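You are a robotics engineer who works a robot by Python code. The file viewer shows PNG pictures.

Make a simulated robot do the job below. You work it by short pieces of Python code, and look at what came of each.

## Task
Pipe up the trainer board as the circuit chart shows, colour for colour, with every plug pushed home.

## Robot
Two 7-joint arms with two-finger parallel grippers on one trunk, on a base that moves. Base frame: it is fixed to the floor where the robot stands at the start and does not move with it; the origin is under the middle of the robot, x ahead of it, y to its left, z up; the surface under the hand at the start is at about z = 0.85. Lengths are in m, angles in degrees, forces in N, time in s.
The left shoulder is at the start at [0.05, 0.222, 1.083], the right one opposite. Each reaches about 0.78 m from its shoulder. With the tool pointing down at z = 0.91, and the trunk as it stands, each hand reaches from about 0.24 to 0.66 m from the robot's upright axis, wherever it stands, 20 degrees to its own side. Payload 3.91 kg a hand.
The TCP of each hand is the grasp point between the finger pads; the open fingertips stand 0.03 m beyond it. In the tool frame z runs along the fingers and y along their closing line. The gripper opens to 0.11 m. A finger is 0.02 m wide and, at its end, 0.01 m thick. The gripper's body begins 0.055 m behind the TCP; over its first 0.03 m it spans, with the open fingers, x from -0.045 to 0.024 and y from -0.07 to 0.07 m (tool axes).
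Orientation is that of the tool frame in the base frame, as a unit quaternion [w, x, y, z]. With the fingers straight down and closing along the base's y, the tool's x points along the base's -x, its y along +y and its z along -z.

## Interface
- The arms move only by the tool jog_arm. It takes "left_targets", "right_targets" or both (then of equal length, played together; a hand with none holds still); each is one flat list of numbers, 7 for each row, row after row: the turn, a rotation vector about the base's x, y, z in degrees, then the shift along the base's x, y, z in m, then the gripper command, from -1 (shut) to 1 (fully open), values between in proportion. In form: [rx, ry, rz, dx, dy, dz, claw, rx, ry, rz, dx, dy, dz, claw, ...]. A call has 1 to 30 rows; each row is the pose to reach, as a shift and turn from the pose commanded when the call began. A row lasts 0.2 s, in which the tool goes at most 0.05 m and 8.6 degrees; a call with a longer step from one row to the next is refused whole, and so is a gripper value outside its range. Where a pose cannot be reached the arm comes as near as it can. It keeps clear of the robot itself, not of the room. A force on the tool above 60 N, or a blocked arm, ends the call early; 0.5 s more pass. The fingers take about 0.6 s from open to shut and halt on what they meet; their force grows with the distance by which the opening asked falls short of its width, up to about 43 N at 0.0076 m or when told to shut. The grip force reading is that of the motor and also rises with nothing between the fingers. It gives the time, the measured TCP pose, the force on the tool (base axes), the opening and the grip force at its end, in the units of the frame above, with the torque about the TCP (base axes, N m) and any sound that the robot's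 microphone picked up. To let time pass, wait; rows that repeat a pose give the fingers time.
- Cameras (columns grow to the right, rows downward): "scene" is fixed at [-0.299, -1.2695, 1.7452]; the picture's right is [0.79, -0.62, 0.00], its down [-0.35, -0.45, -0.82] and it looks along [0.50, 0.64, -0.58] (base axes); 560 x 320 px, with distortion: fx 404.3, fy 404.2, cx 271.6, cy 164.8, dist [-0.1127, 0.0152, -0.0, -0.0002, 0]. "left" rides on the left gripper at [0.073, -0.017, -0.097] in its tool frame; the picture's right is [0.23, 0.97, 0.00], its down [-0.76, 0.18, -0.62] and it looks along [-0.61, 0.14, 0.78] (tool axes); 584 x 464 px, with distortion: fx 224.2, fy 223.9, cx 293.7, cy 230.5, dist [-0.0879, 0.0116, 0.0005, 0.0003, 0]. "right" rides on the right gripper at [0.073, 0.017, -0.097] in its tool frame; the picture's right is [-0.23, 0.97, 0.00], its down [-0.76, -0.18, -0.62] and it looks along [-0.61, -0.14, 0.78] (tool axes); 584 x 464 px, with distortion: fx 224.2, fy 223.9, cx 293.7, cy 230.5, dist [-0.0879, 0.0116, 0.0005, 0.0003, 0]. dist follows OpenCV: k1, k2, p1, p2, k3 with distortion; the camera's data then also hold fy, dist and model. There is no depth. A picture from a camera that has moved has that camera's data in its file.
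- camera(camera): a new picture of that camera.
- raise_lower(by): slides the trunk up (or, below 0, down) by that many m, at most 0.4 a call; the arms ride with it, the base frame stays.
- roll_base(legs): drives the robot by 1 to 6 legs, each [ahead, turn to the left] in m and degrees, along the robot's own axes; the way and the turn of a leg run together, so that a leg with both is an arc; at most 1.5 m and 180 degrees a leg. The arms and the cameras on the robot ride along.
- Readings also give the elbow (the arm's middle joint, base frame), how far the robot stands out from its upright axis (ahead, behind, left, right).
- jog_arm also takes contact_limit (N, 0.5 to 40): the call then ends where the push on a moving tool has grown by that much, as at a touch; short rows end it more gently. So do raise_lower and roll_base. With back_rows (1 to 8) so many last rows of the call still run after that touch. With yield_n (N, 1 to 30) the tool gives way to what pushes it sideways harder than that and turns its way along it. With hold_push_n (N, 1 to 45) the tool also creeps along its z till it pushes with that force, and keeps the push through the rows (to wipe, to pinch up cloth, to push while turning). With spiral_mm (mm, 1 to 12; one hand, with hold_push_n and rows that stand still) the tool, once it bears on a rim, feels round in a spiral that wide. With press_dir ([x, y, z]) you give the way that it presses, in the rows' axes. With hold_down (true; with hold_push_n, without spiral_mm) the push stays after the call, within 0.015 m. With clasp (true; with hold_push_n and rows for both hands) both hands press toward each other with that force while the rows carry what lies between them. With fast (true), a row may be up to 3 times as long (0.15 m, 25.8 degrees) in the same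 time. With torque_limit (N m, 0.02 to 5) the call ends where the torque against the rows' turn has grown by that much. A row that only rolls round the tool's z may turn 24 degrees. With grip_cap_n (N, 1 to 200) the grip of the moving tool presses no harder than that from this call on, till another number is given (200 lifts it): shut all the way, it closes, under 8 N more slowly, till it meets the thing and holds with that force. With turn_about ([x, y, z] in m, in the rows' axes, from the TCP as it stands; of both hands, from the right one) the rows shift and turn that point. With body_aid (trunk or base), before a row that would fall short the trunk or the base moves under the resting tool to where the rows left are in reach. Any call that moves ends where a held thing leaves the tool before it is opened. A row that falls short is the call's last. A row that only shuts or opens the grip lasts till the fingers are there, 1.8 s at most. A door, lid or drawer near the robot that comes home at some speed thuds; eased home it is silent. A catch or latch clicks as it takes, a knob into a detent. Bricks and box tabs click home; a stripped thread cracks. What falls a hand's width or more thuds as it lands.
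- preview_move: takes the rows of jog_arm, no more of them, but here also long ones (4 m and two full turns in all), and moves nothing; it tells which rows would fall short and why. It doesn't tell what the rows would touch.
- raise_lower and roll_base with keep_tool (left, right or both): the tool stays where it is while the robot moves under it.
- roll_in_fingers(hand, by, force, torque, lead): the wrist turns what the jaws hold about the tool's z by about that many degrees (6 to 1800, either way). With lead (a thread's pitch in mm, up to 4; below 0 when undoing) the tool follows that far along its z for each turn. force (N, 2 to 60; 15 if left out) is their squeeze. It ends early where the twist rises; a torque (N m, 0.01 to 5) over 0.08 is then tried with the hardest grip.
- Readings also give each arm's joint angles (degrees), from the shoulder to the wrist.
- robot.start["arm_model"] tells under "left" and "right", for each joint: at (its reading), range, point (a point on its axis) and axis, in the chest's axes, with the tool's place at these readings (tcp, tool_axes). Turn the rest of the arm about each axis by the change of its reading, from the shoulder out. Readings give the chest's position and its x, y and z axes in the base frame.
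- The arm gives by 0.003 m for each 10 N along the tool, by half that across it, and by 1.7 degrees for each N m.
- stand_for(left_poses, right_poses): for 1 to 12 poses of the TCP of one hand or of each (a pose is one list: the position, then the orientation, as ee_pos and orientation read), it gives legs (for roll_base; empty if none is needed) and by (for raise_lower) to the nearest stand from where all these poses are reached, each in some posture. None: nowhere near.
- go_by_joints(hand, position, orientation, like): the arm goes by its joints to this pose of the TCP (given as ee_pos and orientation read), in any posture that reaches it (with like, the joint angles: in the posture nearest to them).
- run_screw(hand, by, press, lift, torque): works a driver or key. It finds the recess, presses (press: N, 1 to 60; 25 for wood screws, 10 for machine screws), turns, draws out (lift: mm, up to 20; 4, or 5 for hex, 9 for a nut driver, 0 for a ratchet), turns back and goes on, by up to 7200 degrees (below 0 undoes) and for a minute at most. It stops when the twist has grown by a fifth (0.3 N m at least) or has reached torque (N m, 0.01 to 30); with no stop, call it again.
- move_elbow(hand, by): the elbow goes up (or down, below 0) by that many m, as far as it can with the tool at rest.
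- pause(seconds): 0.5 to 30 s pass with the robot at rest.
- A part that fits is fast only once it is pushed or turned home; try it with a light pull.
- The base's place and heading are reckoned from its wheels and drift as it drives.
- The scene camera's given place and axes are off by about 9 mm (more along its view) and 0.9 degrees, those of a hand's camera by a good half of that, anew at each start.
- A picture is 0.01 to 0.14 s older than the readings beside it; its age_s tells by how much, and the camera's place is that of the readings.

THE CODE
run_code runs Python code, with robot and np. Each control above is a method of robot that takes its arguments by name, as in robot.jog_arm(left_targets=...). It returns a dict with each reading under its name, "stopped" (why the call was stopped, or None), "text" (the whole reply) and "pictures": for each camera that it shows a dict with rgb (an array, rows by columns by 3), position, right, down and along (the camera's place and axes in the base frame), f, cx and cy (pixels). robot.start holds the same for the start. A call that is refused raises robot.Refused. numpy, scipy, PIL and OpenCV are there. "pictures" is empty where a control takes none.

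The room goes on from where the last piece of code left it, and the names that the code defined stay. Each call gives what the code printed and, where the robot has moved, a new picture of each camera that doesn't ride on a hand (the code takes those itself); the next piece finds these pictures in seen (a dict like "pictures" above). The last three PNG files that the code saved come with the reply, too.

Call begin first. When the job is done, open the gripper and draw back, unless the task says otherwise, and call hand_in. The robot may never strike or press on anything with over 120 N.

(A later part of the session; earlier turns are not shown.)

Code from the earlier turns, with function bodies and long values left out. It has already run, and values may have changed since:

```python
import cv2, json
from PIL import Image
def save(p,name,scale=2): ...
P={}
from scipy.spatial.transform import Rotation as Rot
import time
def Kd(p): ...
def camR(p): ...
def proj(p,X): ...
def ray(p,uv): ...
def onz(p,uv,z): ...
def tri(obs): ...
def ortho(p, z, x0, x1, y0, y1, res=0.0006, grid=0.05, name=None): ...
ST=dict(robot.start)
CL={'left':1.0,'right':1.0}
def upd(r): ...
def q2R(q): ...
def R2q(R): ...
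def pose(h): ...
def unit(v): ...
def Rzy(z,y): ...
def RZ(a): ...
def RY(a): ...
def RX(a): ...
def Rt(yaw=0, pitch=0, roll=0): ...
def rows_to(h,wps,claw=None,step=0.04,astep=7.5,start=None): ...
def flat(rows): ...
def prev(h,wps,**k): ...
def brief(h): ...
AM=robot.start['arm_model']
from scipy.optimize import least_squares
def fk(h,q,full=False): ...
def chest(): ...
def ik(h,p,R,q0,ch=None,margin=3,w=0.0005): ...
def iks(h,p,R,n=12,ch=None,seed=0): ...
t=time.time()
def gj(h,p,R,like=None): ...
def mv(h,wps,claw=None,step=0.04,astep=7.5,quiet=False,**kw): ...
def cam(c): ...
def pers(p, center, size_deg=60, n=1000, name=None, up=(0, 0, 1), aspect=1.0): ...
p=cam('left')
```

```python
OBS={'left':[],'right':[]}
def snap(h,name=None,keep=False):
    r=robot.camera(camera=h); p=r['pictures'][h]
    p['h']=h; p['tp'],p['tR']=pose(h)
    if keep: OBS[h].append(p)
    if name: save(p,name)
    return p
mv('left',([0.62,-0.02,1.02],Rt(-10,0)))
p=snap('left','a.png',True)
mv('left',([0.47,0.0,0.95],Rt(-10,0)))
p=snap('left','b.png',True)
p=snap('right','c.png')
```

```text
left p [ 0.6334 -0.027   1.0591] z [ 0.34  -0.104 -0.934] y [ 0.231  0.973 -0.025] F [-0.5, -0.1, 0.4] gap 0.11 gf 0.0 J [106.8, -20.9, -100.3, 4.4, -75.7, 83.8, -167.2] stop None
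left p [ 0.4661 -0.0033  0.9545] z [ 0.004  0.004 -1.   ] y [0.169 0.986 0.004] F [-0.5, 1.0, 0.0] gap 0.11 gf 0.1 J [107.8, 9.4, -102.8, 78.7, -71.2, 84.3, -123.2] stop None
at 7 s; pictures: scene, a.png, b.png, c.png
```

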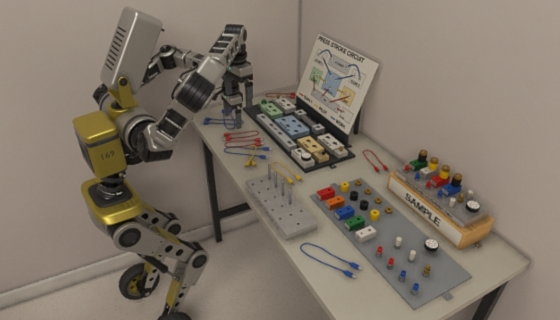

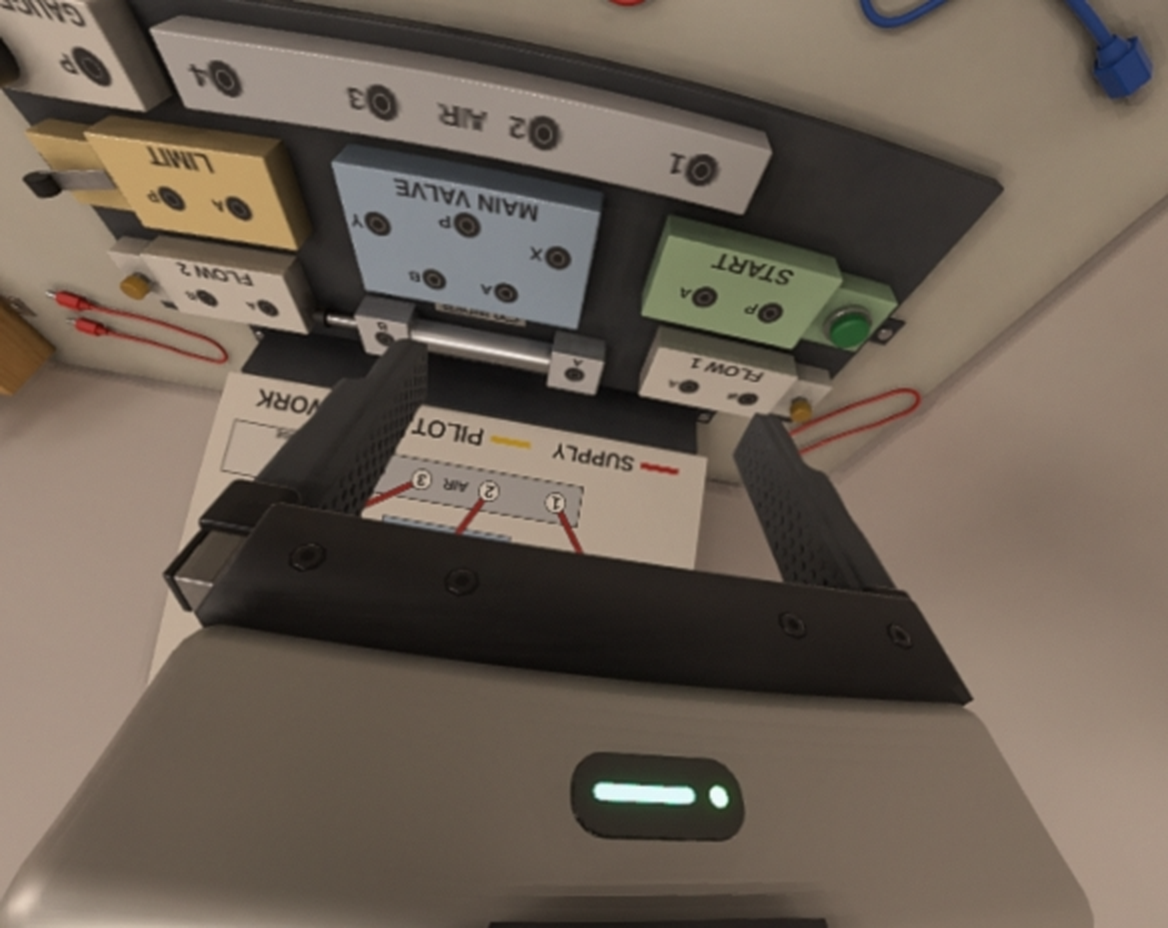

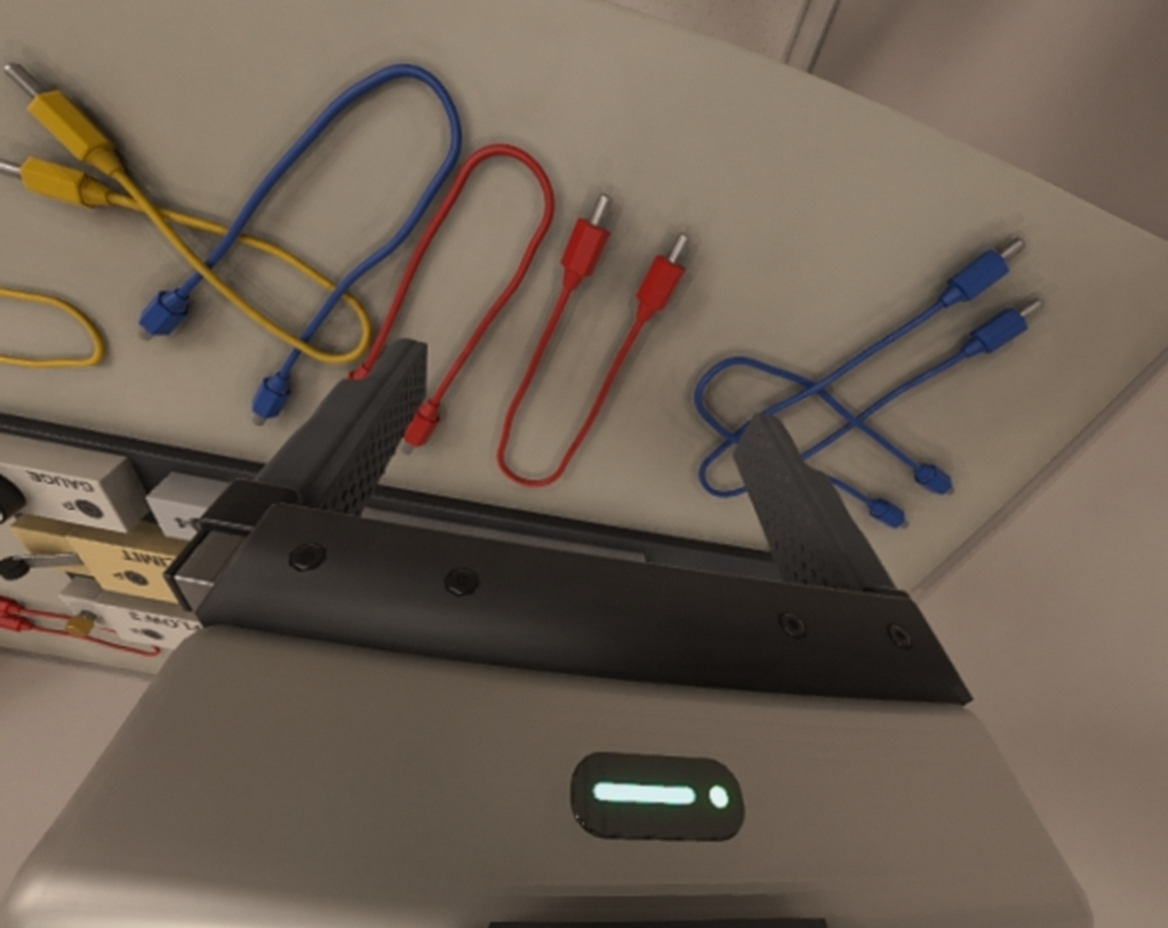

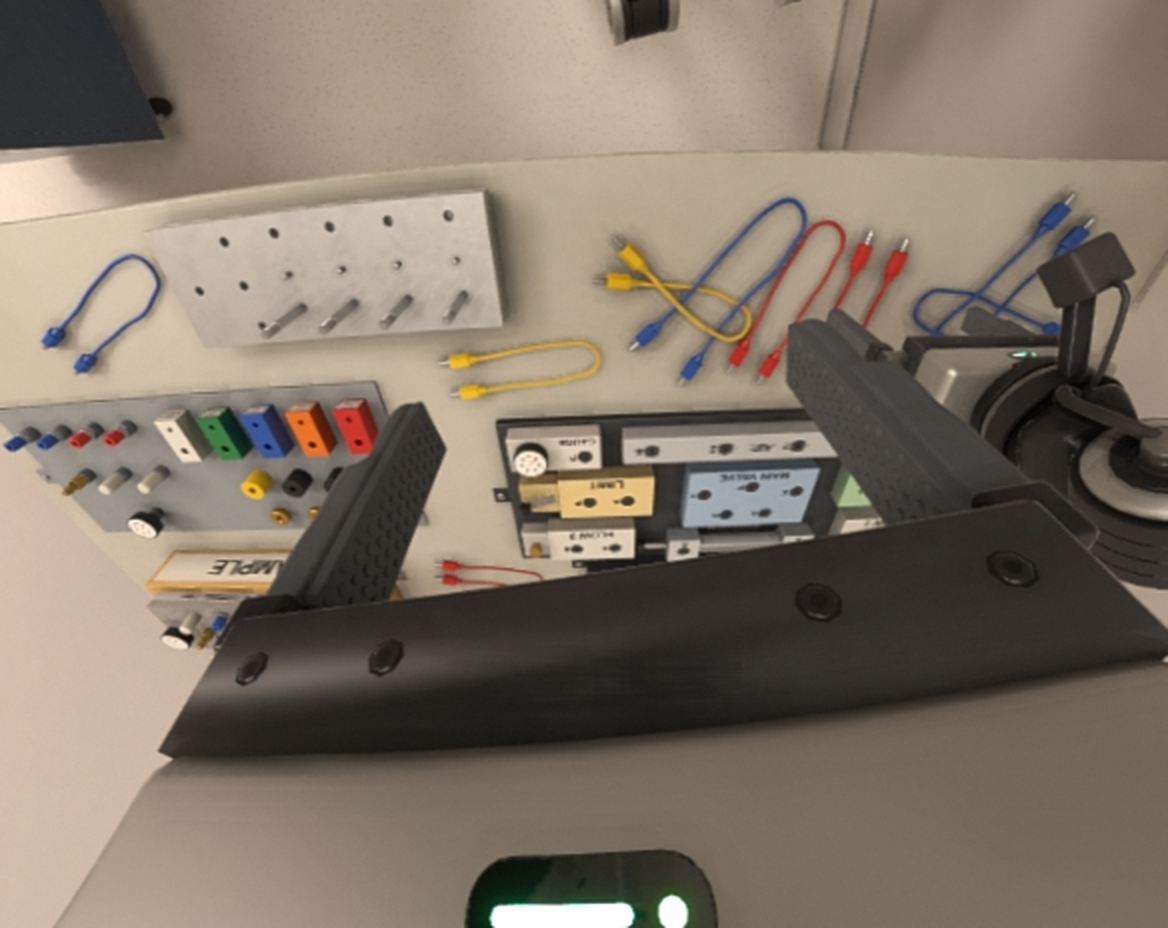

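```python
_mv=mv
def reach(h,wps,**k):
    if isinstance(wps,tuple): wps=[wps]
    rows=rows_to(h,wps,**k)
    if len(rows)>30: rows=rows_to(h,wps,step=0.12,astep=22)
    r=robot.preview_move(**{h+'_targets':flat(rows)})
    return ('every row is in reach' in r['text']),r['text']
class Short(Exception): pass
def mv(h,wps,check=True,**kw):
    if check:
        ok,t=reach(h,wps)
        if not ok: raise Short(t)
    return _mv(h,wps,**kw)
mv('left',([0.42,0.15,1.0],Rt(-10,0)))
r=upd(robot.raise_lower(by=0.11)); print(r['text'])
for q in iks('right',[0.40,-0.30,1.12],Rt(0,10),n=25): print(np.round(q),np.round(fk('right',q,True)[2][3],2))
```

```text
left p [0.4493 0.0482 0.9682] z [ 0.01   0.005 -1.   ] y [0.175 0.984 0.007] F [0.3, -1.2, 0.3] gap 0.11 gf 0.1 J [110.3, 20.1, -102.2, 90.1, -71.5, 85.3, -122.9] stop stopped in row 4 (left hand): the arm was blocked (forearm on something outside); the commanded pose is now the measured one
time_s: 9.5
left_ee_pos: [0.4491, 0.0475, 1.0777]
left_orientation: [0.005, 0.088, 0.996, 0.004]
left_ft_force: [-0.2, -0.6, 0.0]
left_moment: [-0.01, -0.01, 0.0]
left_finger_gap: 0.11
left_grasp_force: 0.0
left_joint angles: [110.2, 20.1, -102.1, 90.2, -71.7, 85.4, -122.8]
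left_elbow: [0.3228, 0.3055, 1.285]
right_ee_pos: [0.3533, -0.2404, 1.2865]
right_orientation: [0.0, 0.0, 1.0, 0.002]
right_ft_force: [0.1, -0.4, 0.6]
right_moment: [0.02, 0.02, 0.01]
right_finger_gap: 0.1096
right_grasp_force: 0.0
right_joint angles: [-14.8, 140.0, 44.3, 96.9, -39.1, 99.2, -141.9]
right_elbow: [0.1232, -0.4057, 1.4184]
the left forearm leant on something, up to 20 N
trunk travel left (down, up): [-0.432, 0.051]
robot x, y, heading: [0.0031, -0.0025, 0.3]
stands out: [0.497, 0.293, 0.369, 0.479]
chest position: [-0.0009, -0.0016, 1.189]
chest axes: [[1.0, -0.0001, 0.0002], [0.0001, 1.0, 0.0015], [-0.0002, -0.0015, 1.0]]
stops so far: 1
[ 112.   69.  -92.  115.  -82.   97. -133.] [ 0.17 -0.49  0.05]
[ -22.  125.   30.  115.  -66.   72. -140.] [ 0.13 -0.46  0.16]
[-26. 121.  36. 115. 111. -76.  41.] [ 0.14 -0.47  0.14]
at 10 s; pictures: scene
```

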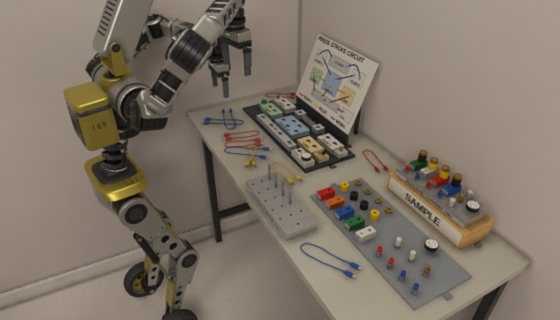

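```python
TH=-10.3
def T(p):  # base -> table-aligned
    return np.array(p)@RZ(TH)
def B(p):
    return np.array(p,float)@RZ(TH).T
print('floor line R',np.round(T(onz(P['right'],[(835/2,0),(822/2,148/2)],0)),3))
print('skirting top R',np.round(T(onz(P['right'],[(873/2,0),(860/2,148/2)],0.1)),3))
print('floor line L',np.round(T(onz(P['left'],[(785/2,0),(695/2,165/2)],0)),3))
print('caster',np.round(T(onz(P['right'],[(160/2,105/2)],0.03)),3))
print('table corners',np.round(T(onz(P['left'],[(850/2,262/2),(400/2,20/2)],0.85)),3))
print('table corners',np.round(T(onz(P['scene'],[(1590/3,782/3),(572/3,348/3),(895/3,262/3),(1005/3,958/3)],0.85)),3))
print('wall scene',np.round(T(onz(P['scene'],[(5/3,928/3),(340/3,820/3),(650/3,712/3),(745/3,670/3)],0)),3))
print('elbow',T(ST['left_elbow']))
save(cam('scene'),'a.png',3)
snap('right','b.png'); snap('left','c.png');
```

```text
floor line R [[0.095 0.372 0.   ]
 [0.379 0.402 0.   ]]
skirting top R [[0.111 0.407 0.1  ]
 [0.374 0.446 0.1  ]]
floor line L [[-0.039  0.401  0.   ]
 [ 0.333  0.388  0.   ]]
caster [[ 0.176 -1.175  0.03 ]]
table corners [[ 0.354  0.394  0.85 ]
 [ 0.349 -0.062  0.85 ]]
table corners [[ 0.978 -0.979  0.85 ]
 [ 0.373  0.351  0.85 ]
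 [ 0.983  0.392  0.85 ]
 [ 0.351 -0.851  0.85 ]]
wall scene [[-0.767  0.388 -0.   ]
 [-0.175  0.376  0.   ]
 [ 0.442  0.376  0.   ]
 [ 0.662  0.399  0.   ]]
elbow [0.26297401 0.35829423 1.285     ]
at 10 s; pictures: a.png, b.png, c.png
```

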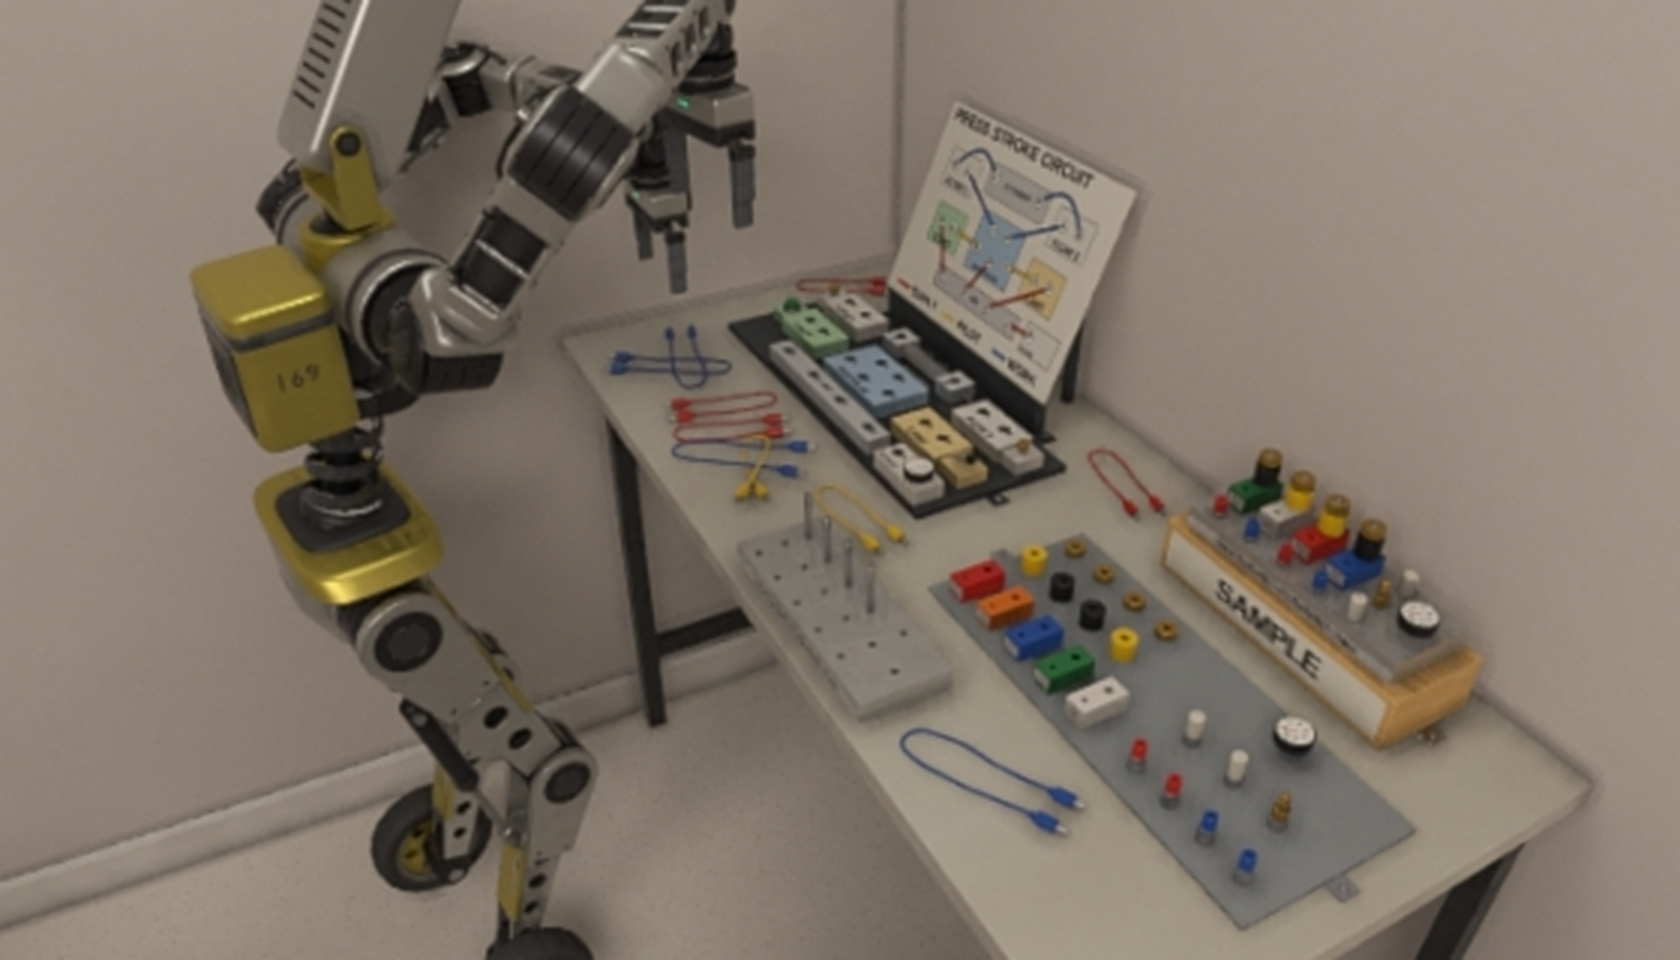

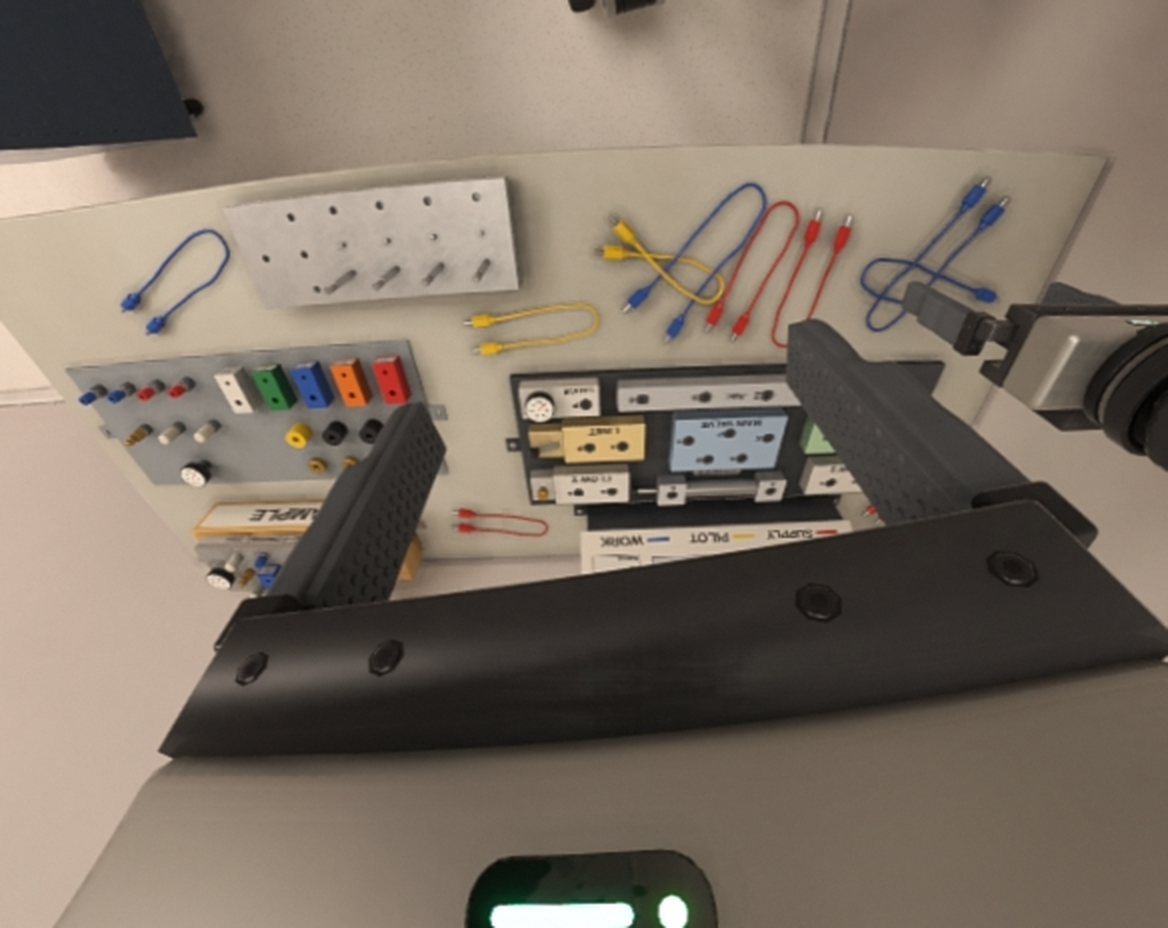

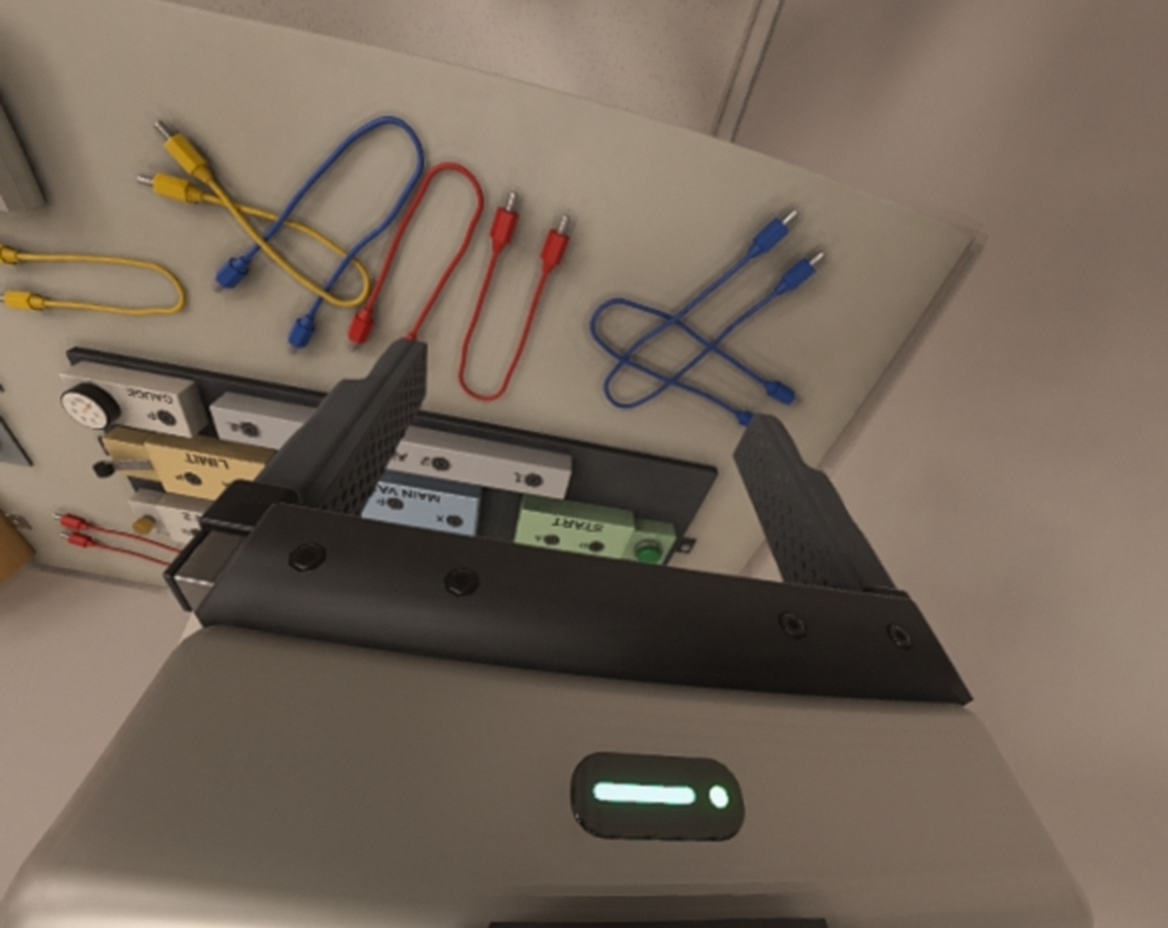

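```python
r=upd(robot.roll_base(legs=[[0,-60],[0.19,0]])); print(r['text'])
x,y,hd=ST['robot x, y, heading']
if not r['stopped']:
    r=upd(robot.roll_base(legs=[[0,TH-hd]])); print(r['text'])
print(T(ST['chest position']),T(ST['left_elbow']))
```

```text
time_s: 14.0
left_ee_pos: [0.3731, -0.5279, 1.0781]
left_orientation: [0.005, 0.568, 0.823, 0.001]
left_ft_force: [-0.1, -0.2, -1.0]
left_moment: [0.02, -0.06, 0.0]
left_finger_gap: 0.11
left_grasp_force: 0.1
left_joint angles: [110.2, 20.1, -102.0, 90.0, -71.6, 85.5, -122.8]
left_elbow: [0.5253, -0.2819, 1.2839]
right_ee_pos: [0.0748, -0.5924, 1.2888]
right_orientation: [0.0, 0.494, 0.869, 0.0]
right_ft_force: [-0.4, -0.4, 0.1]
right_moment: [-0.02, -0.02, 0.02]
right_finger_gap: 0.1096
right_grasp_force: 0.0
right_joint angles: [-14.8, 140.2, 44.4, 96.6, -39.0, 99.4, -142.0]
right_elbow: [-0.1821, -0.4809, 1.4145]
the left forearm leant on something, up to 7 N
trunk travel left (down, up): [-0.432, 0.051]
robot x, y, heading: [0.0994, -0.163, -59.1]
stands out: [0.498, 0.293, 0.37, 0.477]
chest position: [0.0984, -0.1647, 1.1904]
chest axes: [[0.5127, -0.8586, -0.0005], [0.8586, 0.5127, 0.0], [0.0002, -0.0004, 1.0]]
stops so far: 1
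time_s: 16.8
left_ee_pos: [0.5506, -0.1945, 1.0782]
left_orientation: [0.003, 0.175, 0.985, 0.003]
left_ft_force: [-0.3, 0.5, 0.0]
left_moment: [0.04, 0.03, -0.02]
left_finger_gap: 0.11
left_grasp_force: 0.0
left_joint angles: [110.1, 20.1, -102.0, 90.1, -71.7, 85.5, -122.8]
left_elbow: [0.4653, 0.0815, 1.2831]
right_ee_pos: [0.4052, -0.4627, 1.2884]
right_orientation: [0.001, 0.088, 0.996, 0.0]
right_ft_force: [-0.1, -0.3, 0.5]
right_moment: [0.04, -0.03, -0.04]
right_finger_gap: 0.1096
right_grasp_force: 0.0
right_joint angles: [-14.8, 140.1, 44.4, 96.7, -39.1, 99.4, -142.0]
right_elbow: [0.1514, -0.5839, 1.4149]
trunk travel left (down, up): [-0.432, 0.051]
robot x, y, heading: [0.0985, -0.1656, -9.5]
stands out: [0.497, 0.293, 0.37, 0.477]
chest position: [0.0984, -0.1644, 1.1904]
chest axes: [[0.9848, -0.1735, 0.0], [0.1735, 0.9848, -0.0001], [0.0, 0.0001, 1.0]]
stops so far: 1
[ 0.12620937 -0.14415656  1.1904    ] [0.44322933 0.1633833  1.2831    ]
at 17 s; pictures: scene
```

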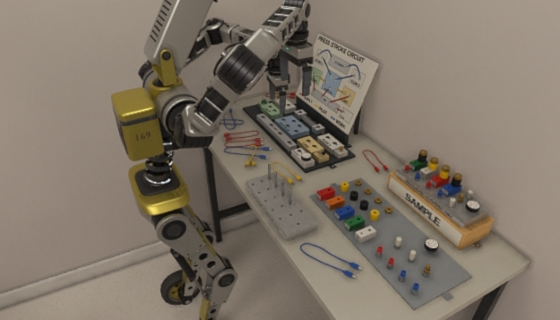

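```python
MT=RZ(TH)   # T -> base
def pose(h): return MT.T@np.array(ST[h+'_ee_pos'],float), MT.T@q2R(ST[h+'_orientation'])
def chest(): return MT.T@np.array(ST['chest position'],float), MT.T@np.array(ST['chest axes'],float).T
def force(h): return MT.T@np.array(ST[h+'_ft_force'],float)
def flat(rows):
    o=[]
    for r in rows: o+=list(MT@np.array(r[:3]))+list(MT@np.array(r[3:6]))+[r[6]]
    return [float(x) for x in o]
def gj(h,p,R,like=None):
    kw=dict(hand=h,position=[float(x) for x in MT@np.array(p)],orientation=R2q(MT@R))
    if like is not None: kw['like']=[float(x) for x in like]
    r=upd(robot.go_by_joints(**kw)); brief(h); return r
def brief(h):
    p,R=pose(h)
    print(h,'p',np.round(p,4),'z',np.round(R[:,2],2),'y',np.round(R[:,1],2),'F',np.round(force(h),1),'gap',ST[h+'_finger_gap'],'gf',ST[h+'_grasp_force'],'J',np.round(ST[h+'_joint angles']).astype(int).tolist(),'elb',np.round(T(ST[h+'_elbow']),2),'stop',ST.get('stopped'))
    for l in ST['text'].split('\n'):
        if ':' not in l or 'sound' in l or 'heard' in l: print('   !',l)
def toT(p):
    p=dict(p)
    for k in ['position','right','down','along']: p[k]=MT.T@np.array(p[k],float)
    return p
def snap(h,name=None,keep=False):
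    r=robot.camera(camera=h); p=toT(r['pictures'][h])
    if h!='scene':
        p['h']=h; p['tp'],p['tR']=pose(h)
        p['raw']={k:p[k].copy() for k in ['position','right','down','along']}
        if h in CAL: applycal(p)
    if keep: OBS[h].append(p)
    if name: save(p,name,2 if h!='scene' else 3)
    return p
CAL={}
OBS={'left':[],'right':[]}
brief('left');brief('right')
for q in iks('right',[0.56,-0.45,1.15],Rt(0,10),n=25): print(np.round(q),np.round(fk('right',q,True)[2][3],2))
print(robot.camera(camera='left').keys())
```

```text
left p [ 0.5765 -0.0929  1.0782] z [ 0.01  0.01 -1.  ] y [0.17 0.99 0.01] F [-0.4  0.4  0. ] gap 0.11 gf 0.0 J [110, 20, -102, 90, -72, 86, -123] elb [0.44 0.16 1.28] stop None
right p [ 0.4814 -0.3828  1.2884] z [ 0.  0. -1.] y [-0.  1.  0.] F [-0.  -0.3  0.5] gap 0.1096 gf 0.0 J [-15, 140, 44, 97, -39, 99, -142] elb [ 0.25 -0.55  1.41] stop None
[ 112.   64.  -89.  105.  -82.  100. -138.] [ 0.19 -0.48  0.06]
[153. -20. 144. 105.  42.  59. 134.] [ 0.19 -0.13  0.25]
[-30. 125.  41. 105. 114. -79.  36.] [ 0.15 -0.46  0.15]
[ 153.  -20.  144.  105. -138.  -59.  -46.] [ 0.19 -0.13  0.25]
dict_keys(['stopped', 'text', 'taken', 'pictures'])
at 17 s; pictures: none, as the robot has not moved
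```

```python
gj('right',[0.56,-0.45,1.15],Rt(0,10),like=[105,55,-89,105,-82,100,-138])
snap('right','a.png'); snap('scene','b.png');
```

```text
right p [ 0.5602 -0.4498  1.1508] z [ 0.17 -0.   -0.99] y [-0.  1. -0.] F [-0.2 -0.3  0.4] gap 0.1096 gf 0.0 J [115, 64, -93, 105, -81, 99, -138] elb [ 0.32 -0.62  1.25] stop None
at 22 s; pictures: scene, a.png, b.png
```

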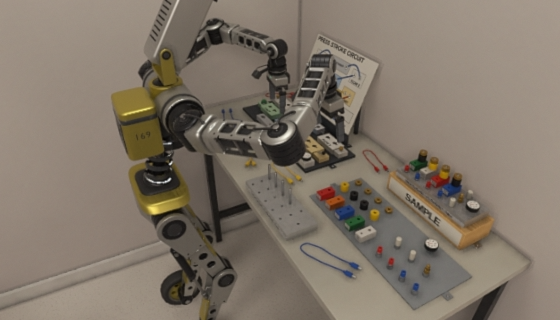

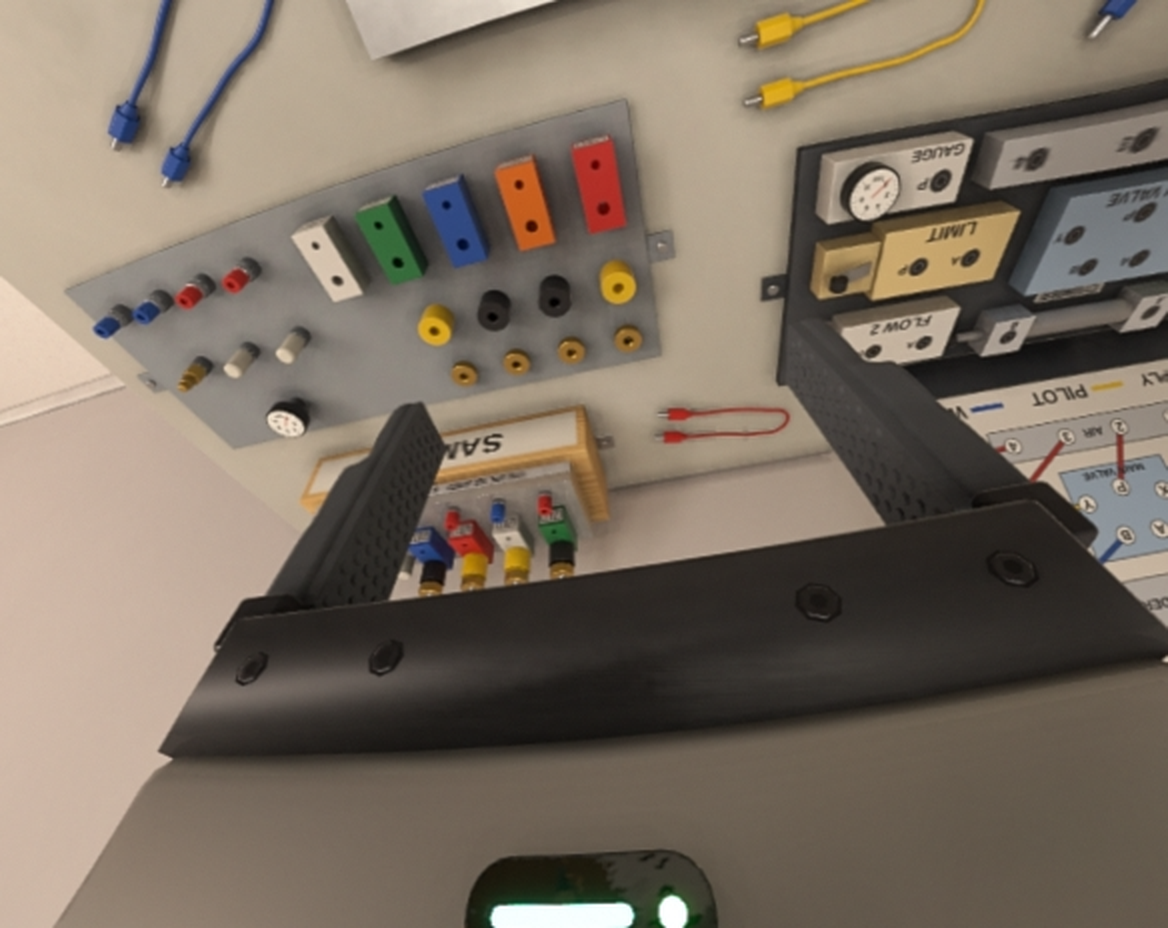

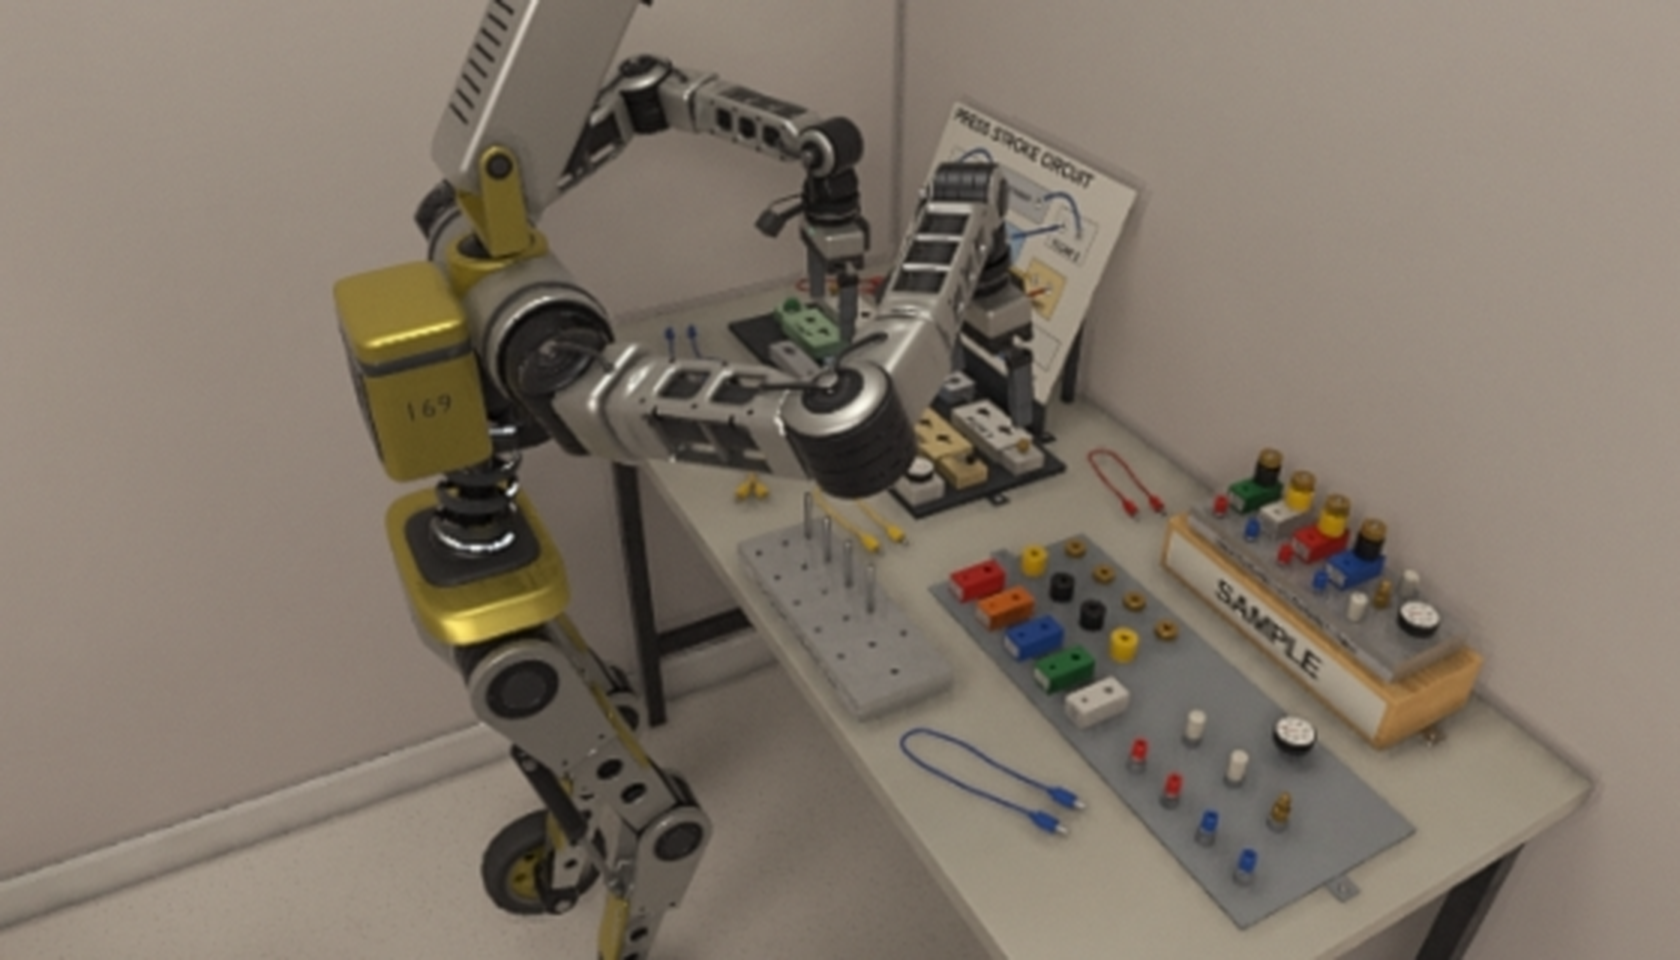

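```python
def trymv(h,w,**k):
    try: return mv(h,w,**k)
    except Short as e: print('SHORT',e); return None
views=[([0.66,-0.08,1.04],Rt(-10,0)),([0.68,0.05,1.00],Rt(0,5)),([0.66,0.10,1.00],Rt(-45,10)),([0.68,0.0,1.00],Rt(-80,15)),([0.66,-0.12,1.0],Rt(-30,20)),([0.68,-0.05,0.98],Rt(15,25)),([0.68,0.10,0.97],Rt(10,25))]
for w in views:
    if trymv('left',w) is not None:
        robot.pause(seconds=0.5); upd(robot.pause(seconds=0.5)); snap('left',keep=True)
def mosaic(ims,name,cols=2):
    h=max(i.shape[0] for i in ims); w=max(i.shape[1] for i in ims)
    rows=int(np.ceil(len(ims)/cols)); M=np.zeros((rows*h,cols*w,3),np.uint8)
    for k,i in enumerate(ims): M[(k//cols)*h:(k//cols)*h+i.shape[0],(k%cols)*w:(k%cols)*w+i.shape[1]]=i
    Image.fromarray(M).save(name)
mosaic([p['rgb'][:320] for p in OBS['left']],'a.png',3)
ortho(OBS['left'][0],0.89,0.55,0.9,-0.33,0.33,res=0.0005,name='b.png');
```

```text
left p [ 0.6588 -0.0802  1.0414] z [ 0. -0. -1.] y [ 0.17  0.99 -0.  ] F [ 0.3 -0.4 -1. ] gap 0.11 gf 0.0 J [102, 14, -103, 67, -75, 86, -139] elb [0.46 0.13 1.25] stop None
left p [0.6828 0.0527 1.0006] z [ 0.09  0.   -1.  ] y [0. 1. 0.] F [ 0.4 -0.3 -0.5] gap 0.11 gf 0.0 J [100, 32, -108, 74, -81, 77, -140] elb [0.43 0.22 1.23] stop None
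SHORT left hand would fall short: row 5, 6 (row 5: joint 7 at its end (1 is at the shoulder); short by 0.006 m and 6.0 degrees; another posture of the arm reaches the last pose; with body_aid the robot looks for a place from which the rows are in reach)
SHORT left hand would fall short: row 6, 7, 8, 9, 10, 11 (row 6: joint 7 at its end (1 is at the shoulder); short by 0.006 m and 8.0 degrees; another posture of the arm reaches the last pose; with body_aid the robot looks for a place from which the rows are in reach)
left p [ 0.6603 -0.1229  0.9976] z [ 0.3  -0.17 -0.94] y [ 0.5   0.87 -0.  ] F [-0.7 -0.2 -0.4] gap 0.11 gf 0.1 J [100, 18, -106, 85, -92, 62, -142] elb [0.46 0.16 1.23] stop None
left p [ 0.6788 -0.0507  0.9793] z [ 0.41  0.11 -0.91] y [-0.26  0.96 -0.01] F [-0.5 -0.7 -0.4] gap 0.11 gf 0.1 J [101, 20, -112, 87, -105, 69, -93] elb [0.46 0.17 1.23] stop None
left p [0.6813 0.0989 0.9722] z [ 0.41  0.07 -0.91] y [-0.17  0.99 -0.  ] F [-1.2  0.5  0.3] gap 0.11 gf 0.1 J [102, 43, -116, 93, -106, 60, -114] elb [0.4  0.27 1.23] stop None
at 33 s; pictures: scene, a.png, b.png
```

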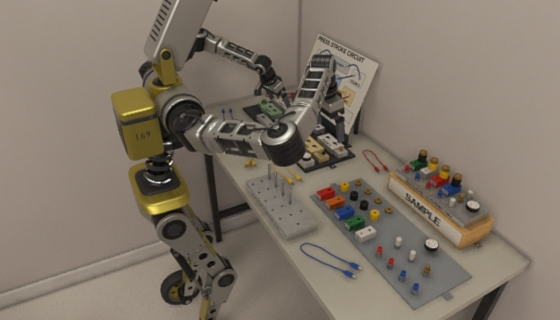

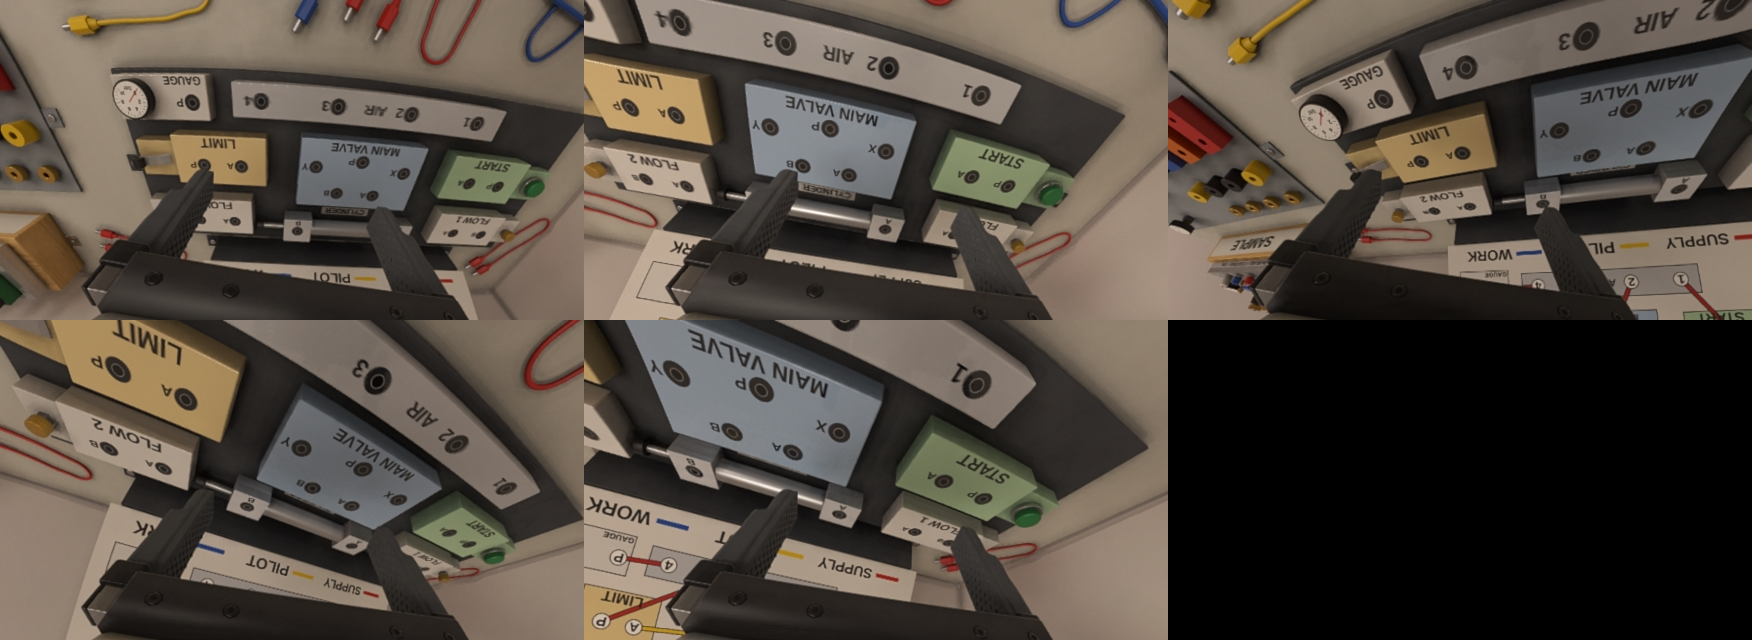

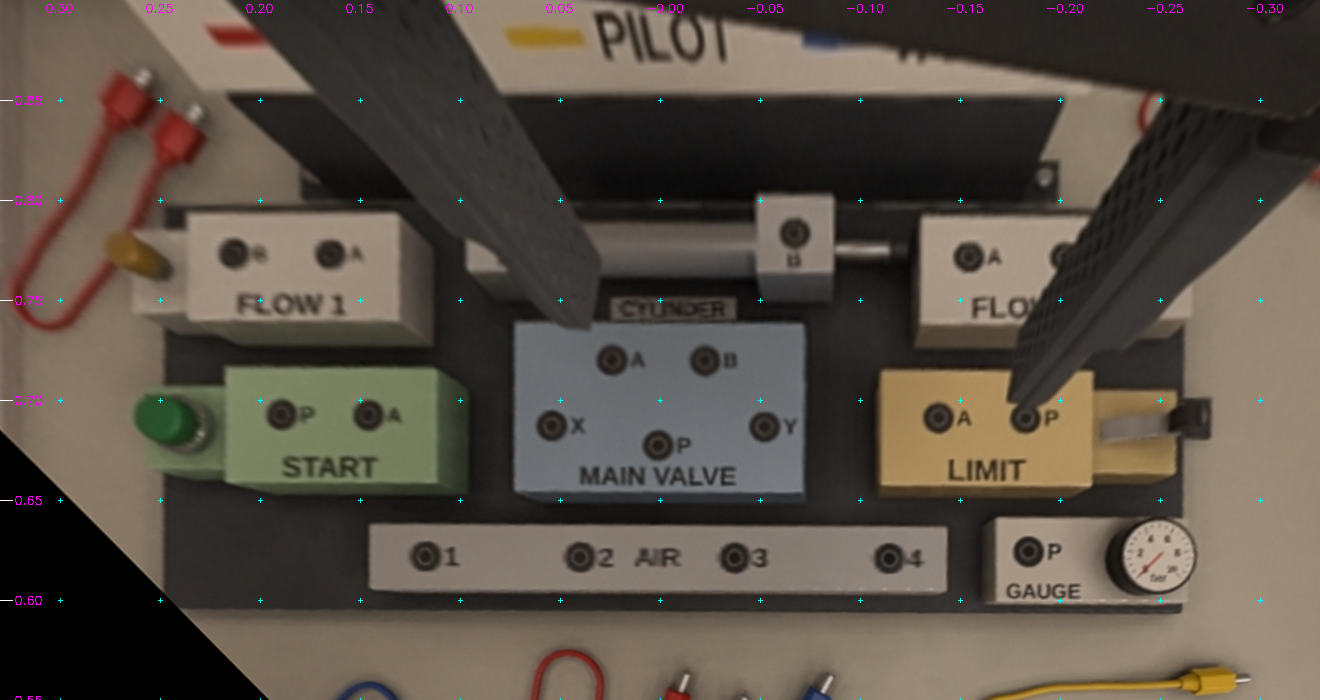

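```python
def track(h,wps,q0=None,start=None):
    # rough prediction of the joint path (least change)
    cp,cR=chest(); q=np.array(ST[h+'_joint angles'] if q0 is None else q0,float)
    p0,Rs=pose(h) if start is None else start
    out=[]
    for r in rows_to(h,wps,start=(p0,Rs)):
        pl=cR.T@(p0+np.array(r[3:6])-cp); Rl=cR.T@Rot.from_rotvec(r[:3],degrees=True).as_matrix()@Rs
        for it in range(4):
            tp,TR,pts,axs=fk(h,q,True)
            e=np.r_[pl-tp,0.2*Rot.from_matrix(Rl@TR.T).as_rotvec()]
            J=np.r_[np.cross(axs,tp-pts).T,0.2*axs.T]
            q=q+np.degrees(J.T@np.linalg.solve(J@J.T+1e-4*np.eye(6),e))
        tp,TR,pts,axs=fk(h,q,True)
        out.append((q.copy(),pts@cR.T+cp))
    return out
def mv(h,wps,check=True,wall=0.335,**kw):
    if isinstance(wps,tuple): wps=[wps]
    if check:
        ok,t=reach(h,wps)
        if not ok: raise Short(t)
        if h=='left':
            tr=track(h,wps); m=max(x[1][3:,1].max() for x in tr)
            if m>wall and m>T(ST['left_elbow'])[1]+0.005: raise Short('wall %.3f'%m)
    return _mv(h,wps,**kw)
mv('left',([0.66,0.15,1.12],Rt(10,25)))
views=[([0.66,-0.18,1.04],Rt(0,0)),([0.68,-0.08,1.00],Rt(20,5)),([0.66,-0.20,1.00],Rt(60,10)),([0.66,-0.10,1.00],Rt(70,25)),([0.68,-0.16,0.98],Rt(-20,20)),([0.70,-0.05,0.98],Rt(0,30)),([0.60,-0.15,1.0],Rt(0,-10))]
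for w in views:
    if trymv('right',w) is not None:
        upd(robot.pause(seconds=0.7)); snap('right',keep=True)
mosaic([p['rgb'][:320] for p in OBS['right']],'a.png',3)
```

```text
left p [0.6575 0.1483 1.1162] z [ 0.42  0.08 -0.9 ] y [-0.17  0.98  0.01] F [-0.3 -0.3  0.8] gap 0.11 gf 0.0 J [119, 53, -111, 97, -93, 75, -127] elb [0.35 0.31 1.28] stop None
right p [ 0.6602 -0.18    1.0395] z [ 0.01  0.   -1.  ] y [0. 1. 0.] F [-0.6 -0.8 -0.1] gap 0.1096 gf 0.0 J [99, 10, -97, 64, -80, 89, -127] elb [ 0.47 -0.4   1.23] stop None
right p [ 0.6795 -0.081   0.9999] z [ 0.08  0.02 -1.  ] y [-0.34  0.94 -0.01] F [0.7 0.2 0.2] gap 0.1096 gf 0.1 J [93, -10, -98, 41, -84, 83, -149] elb [ 0.47 -0.29  1.2 ] stop None
SHORT right hand would fall short: row 5, 6 (row 5: joint 7 at its end (1 is at the shoulder); short by 0.014 m and 5.0 degrees; another posture of the arm reaches the last pose; with body_aid the robot looks for a place from which the rows are in reach)
SHORT right hand would fall short: row 6, 7, 8 (row 6: joint 7 at its end (1 is at the shoulder); short by 0.003 m and 5.0 degrees; another posture of the arm reaches the last pose; with body_aid the robot looks for a place from which the rows are in reach)
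right p [ 0.6802 -0.1581  0.9808] z [ 0.32 -0.12 -0.94] y [0.34 0.94 0.  ] F [-0.7  0.4  0.7] gap 0.1096 gf 0.1 J [98, 6, -108, 71, -97, 74, -92] elb [ 0.47 -0.38  1.22] stop None
right p [ 0.6994 -0.0504  0.9769] z [ 0.49 -0.   -0.87] y [0. 1. 0.] F [-0.7  0.1  0.2] gap 0.1096 gf 0.0 J [95, -10, -109, 56, -104, 66, -106] elb [ 0.47 -0.29  1.21] stop None
right p [ 0.5986 -0.1516  1.0007] z [-0.17  0.   -0.99] y [-0.  1.  0.] F [0.3 0.6 0.3] gap 0.1096 gf 0.0 J [95, 9, -98, 70, -74, 90, -120] elb [ 0.48 -0.39  1.21] stop None
at 46 s; pictures: scene, a.png
```

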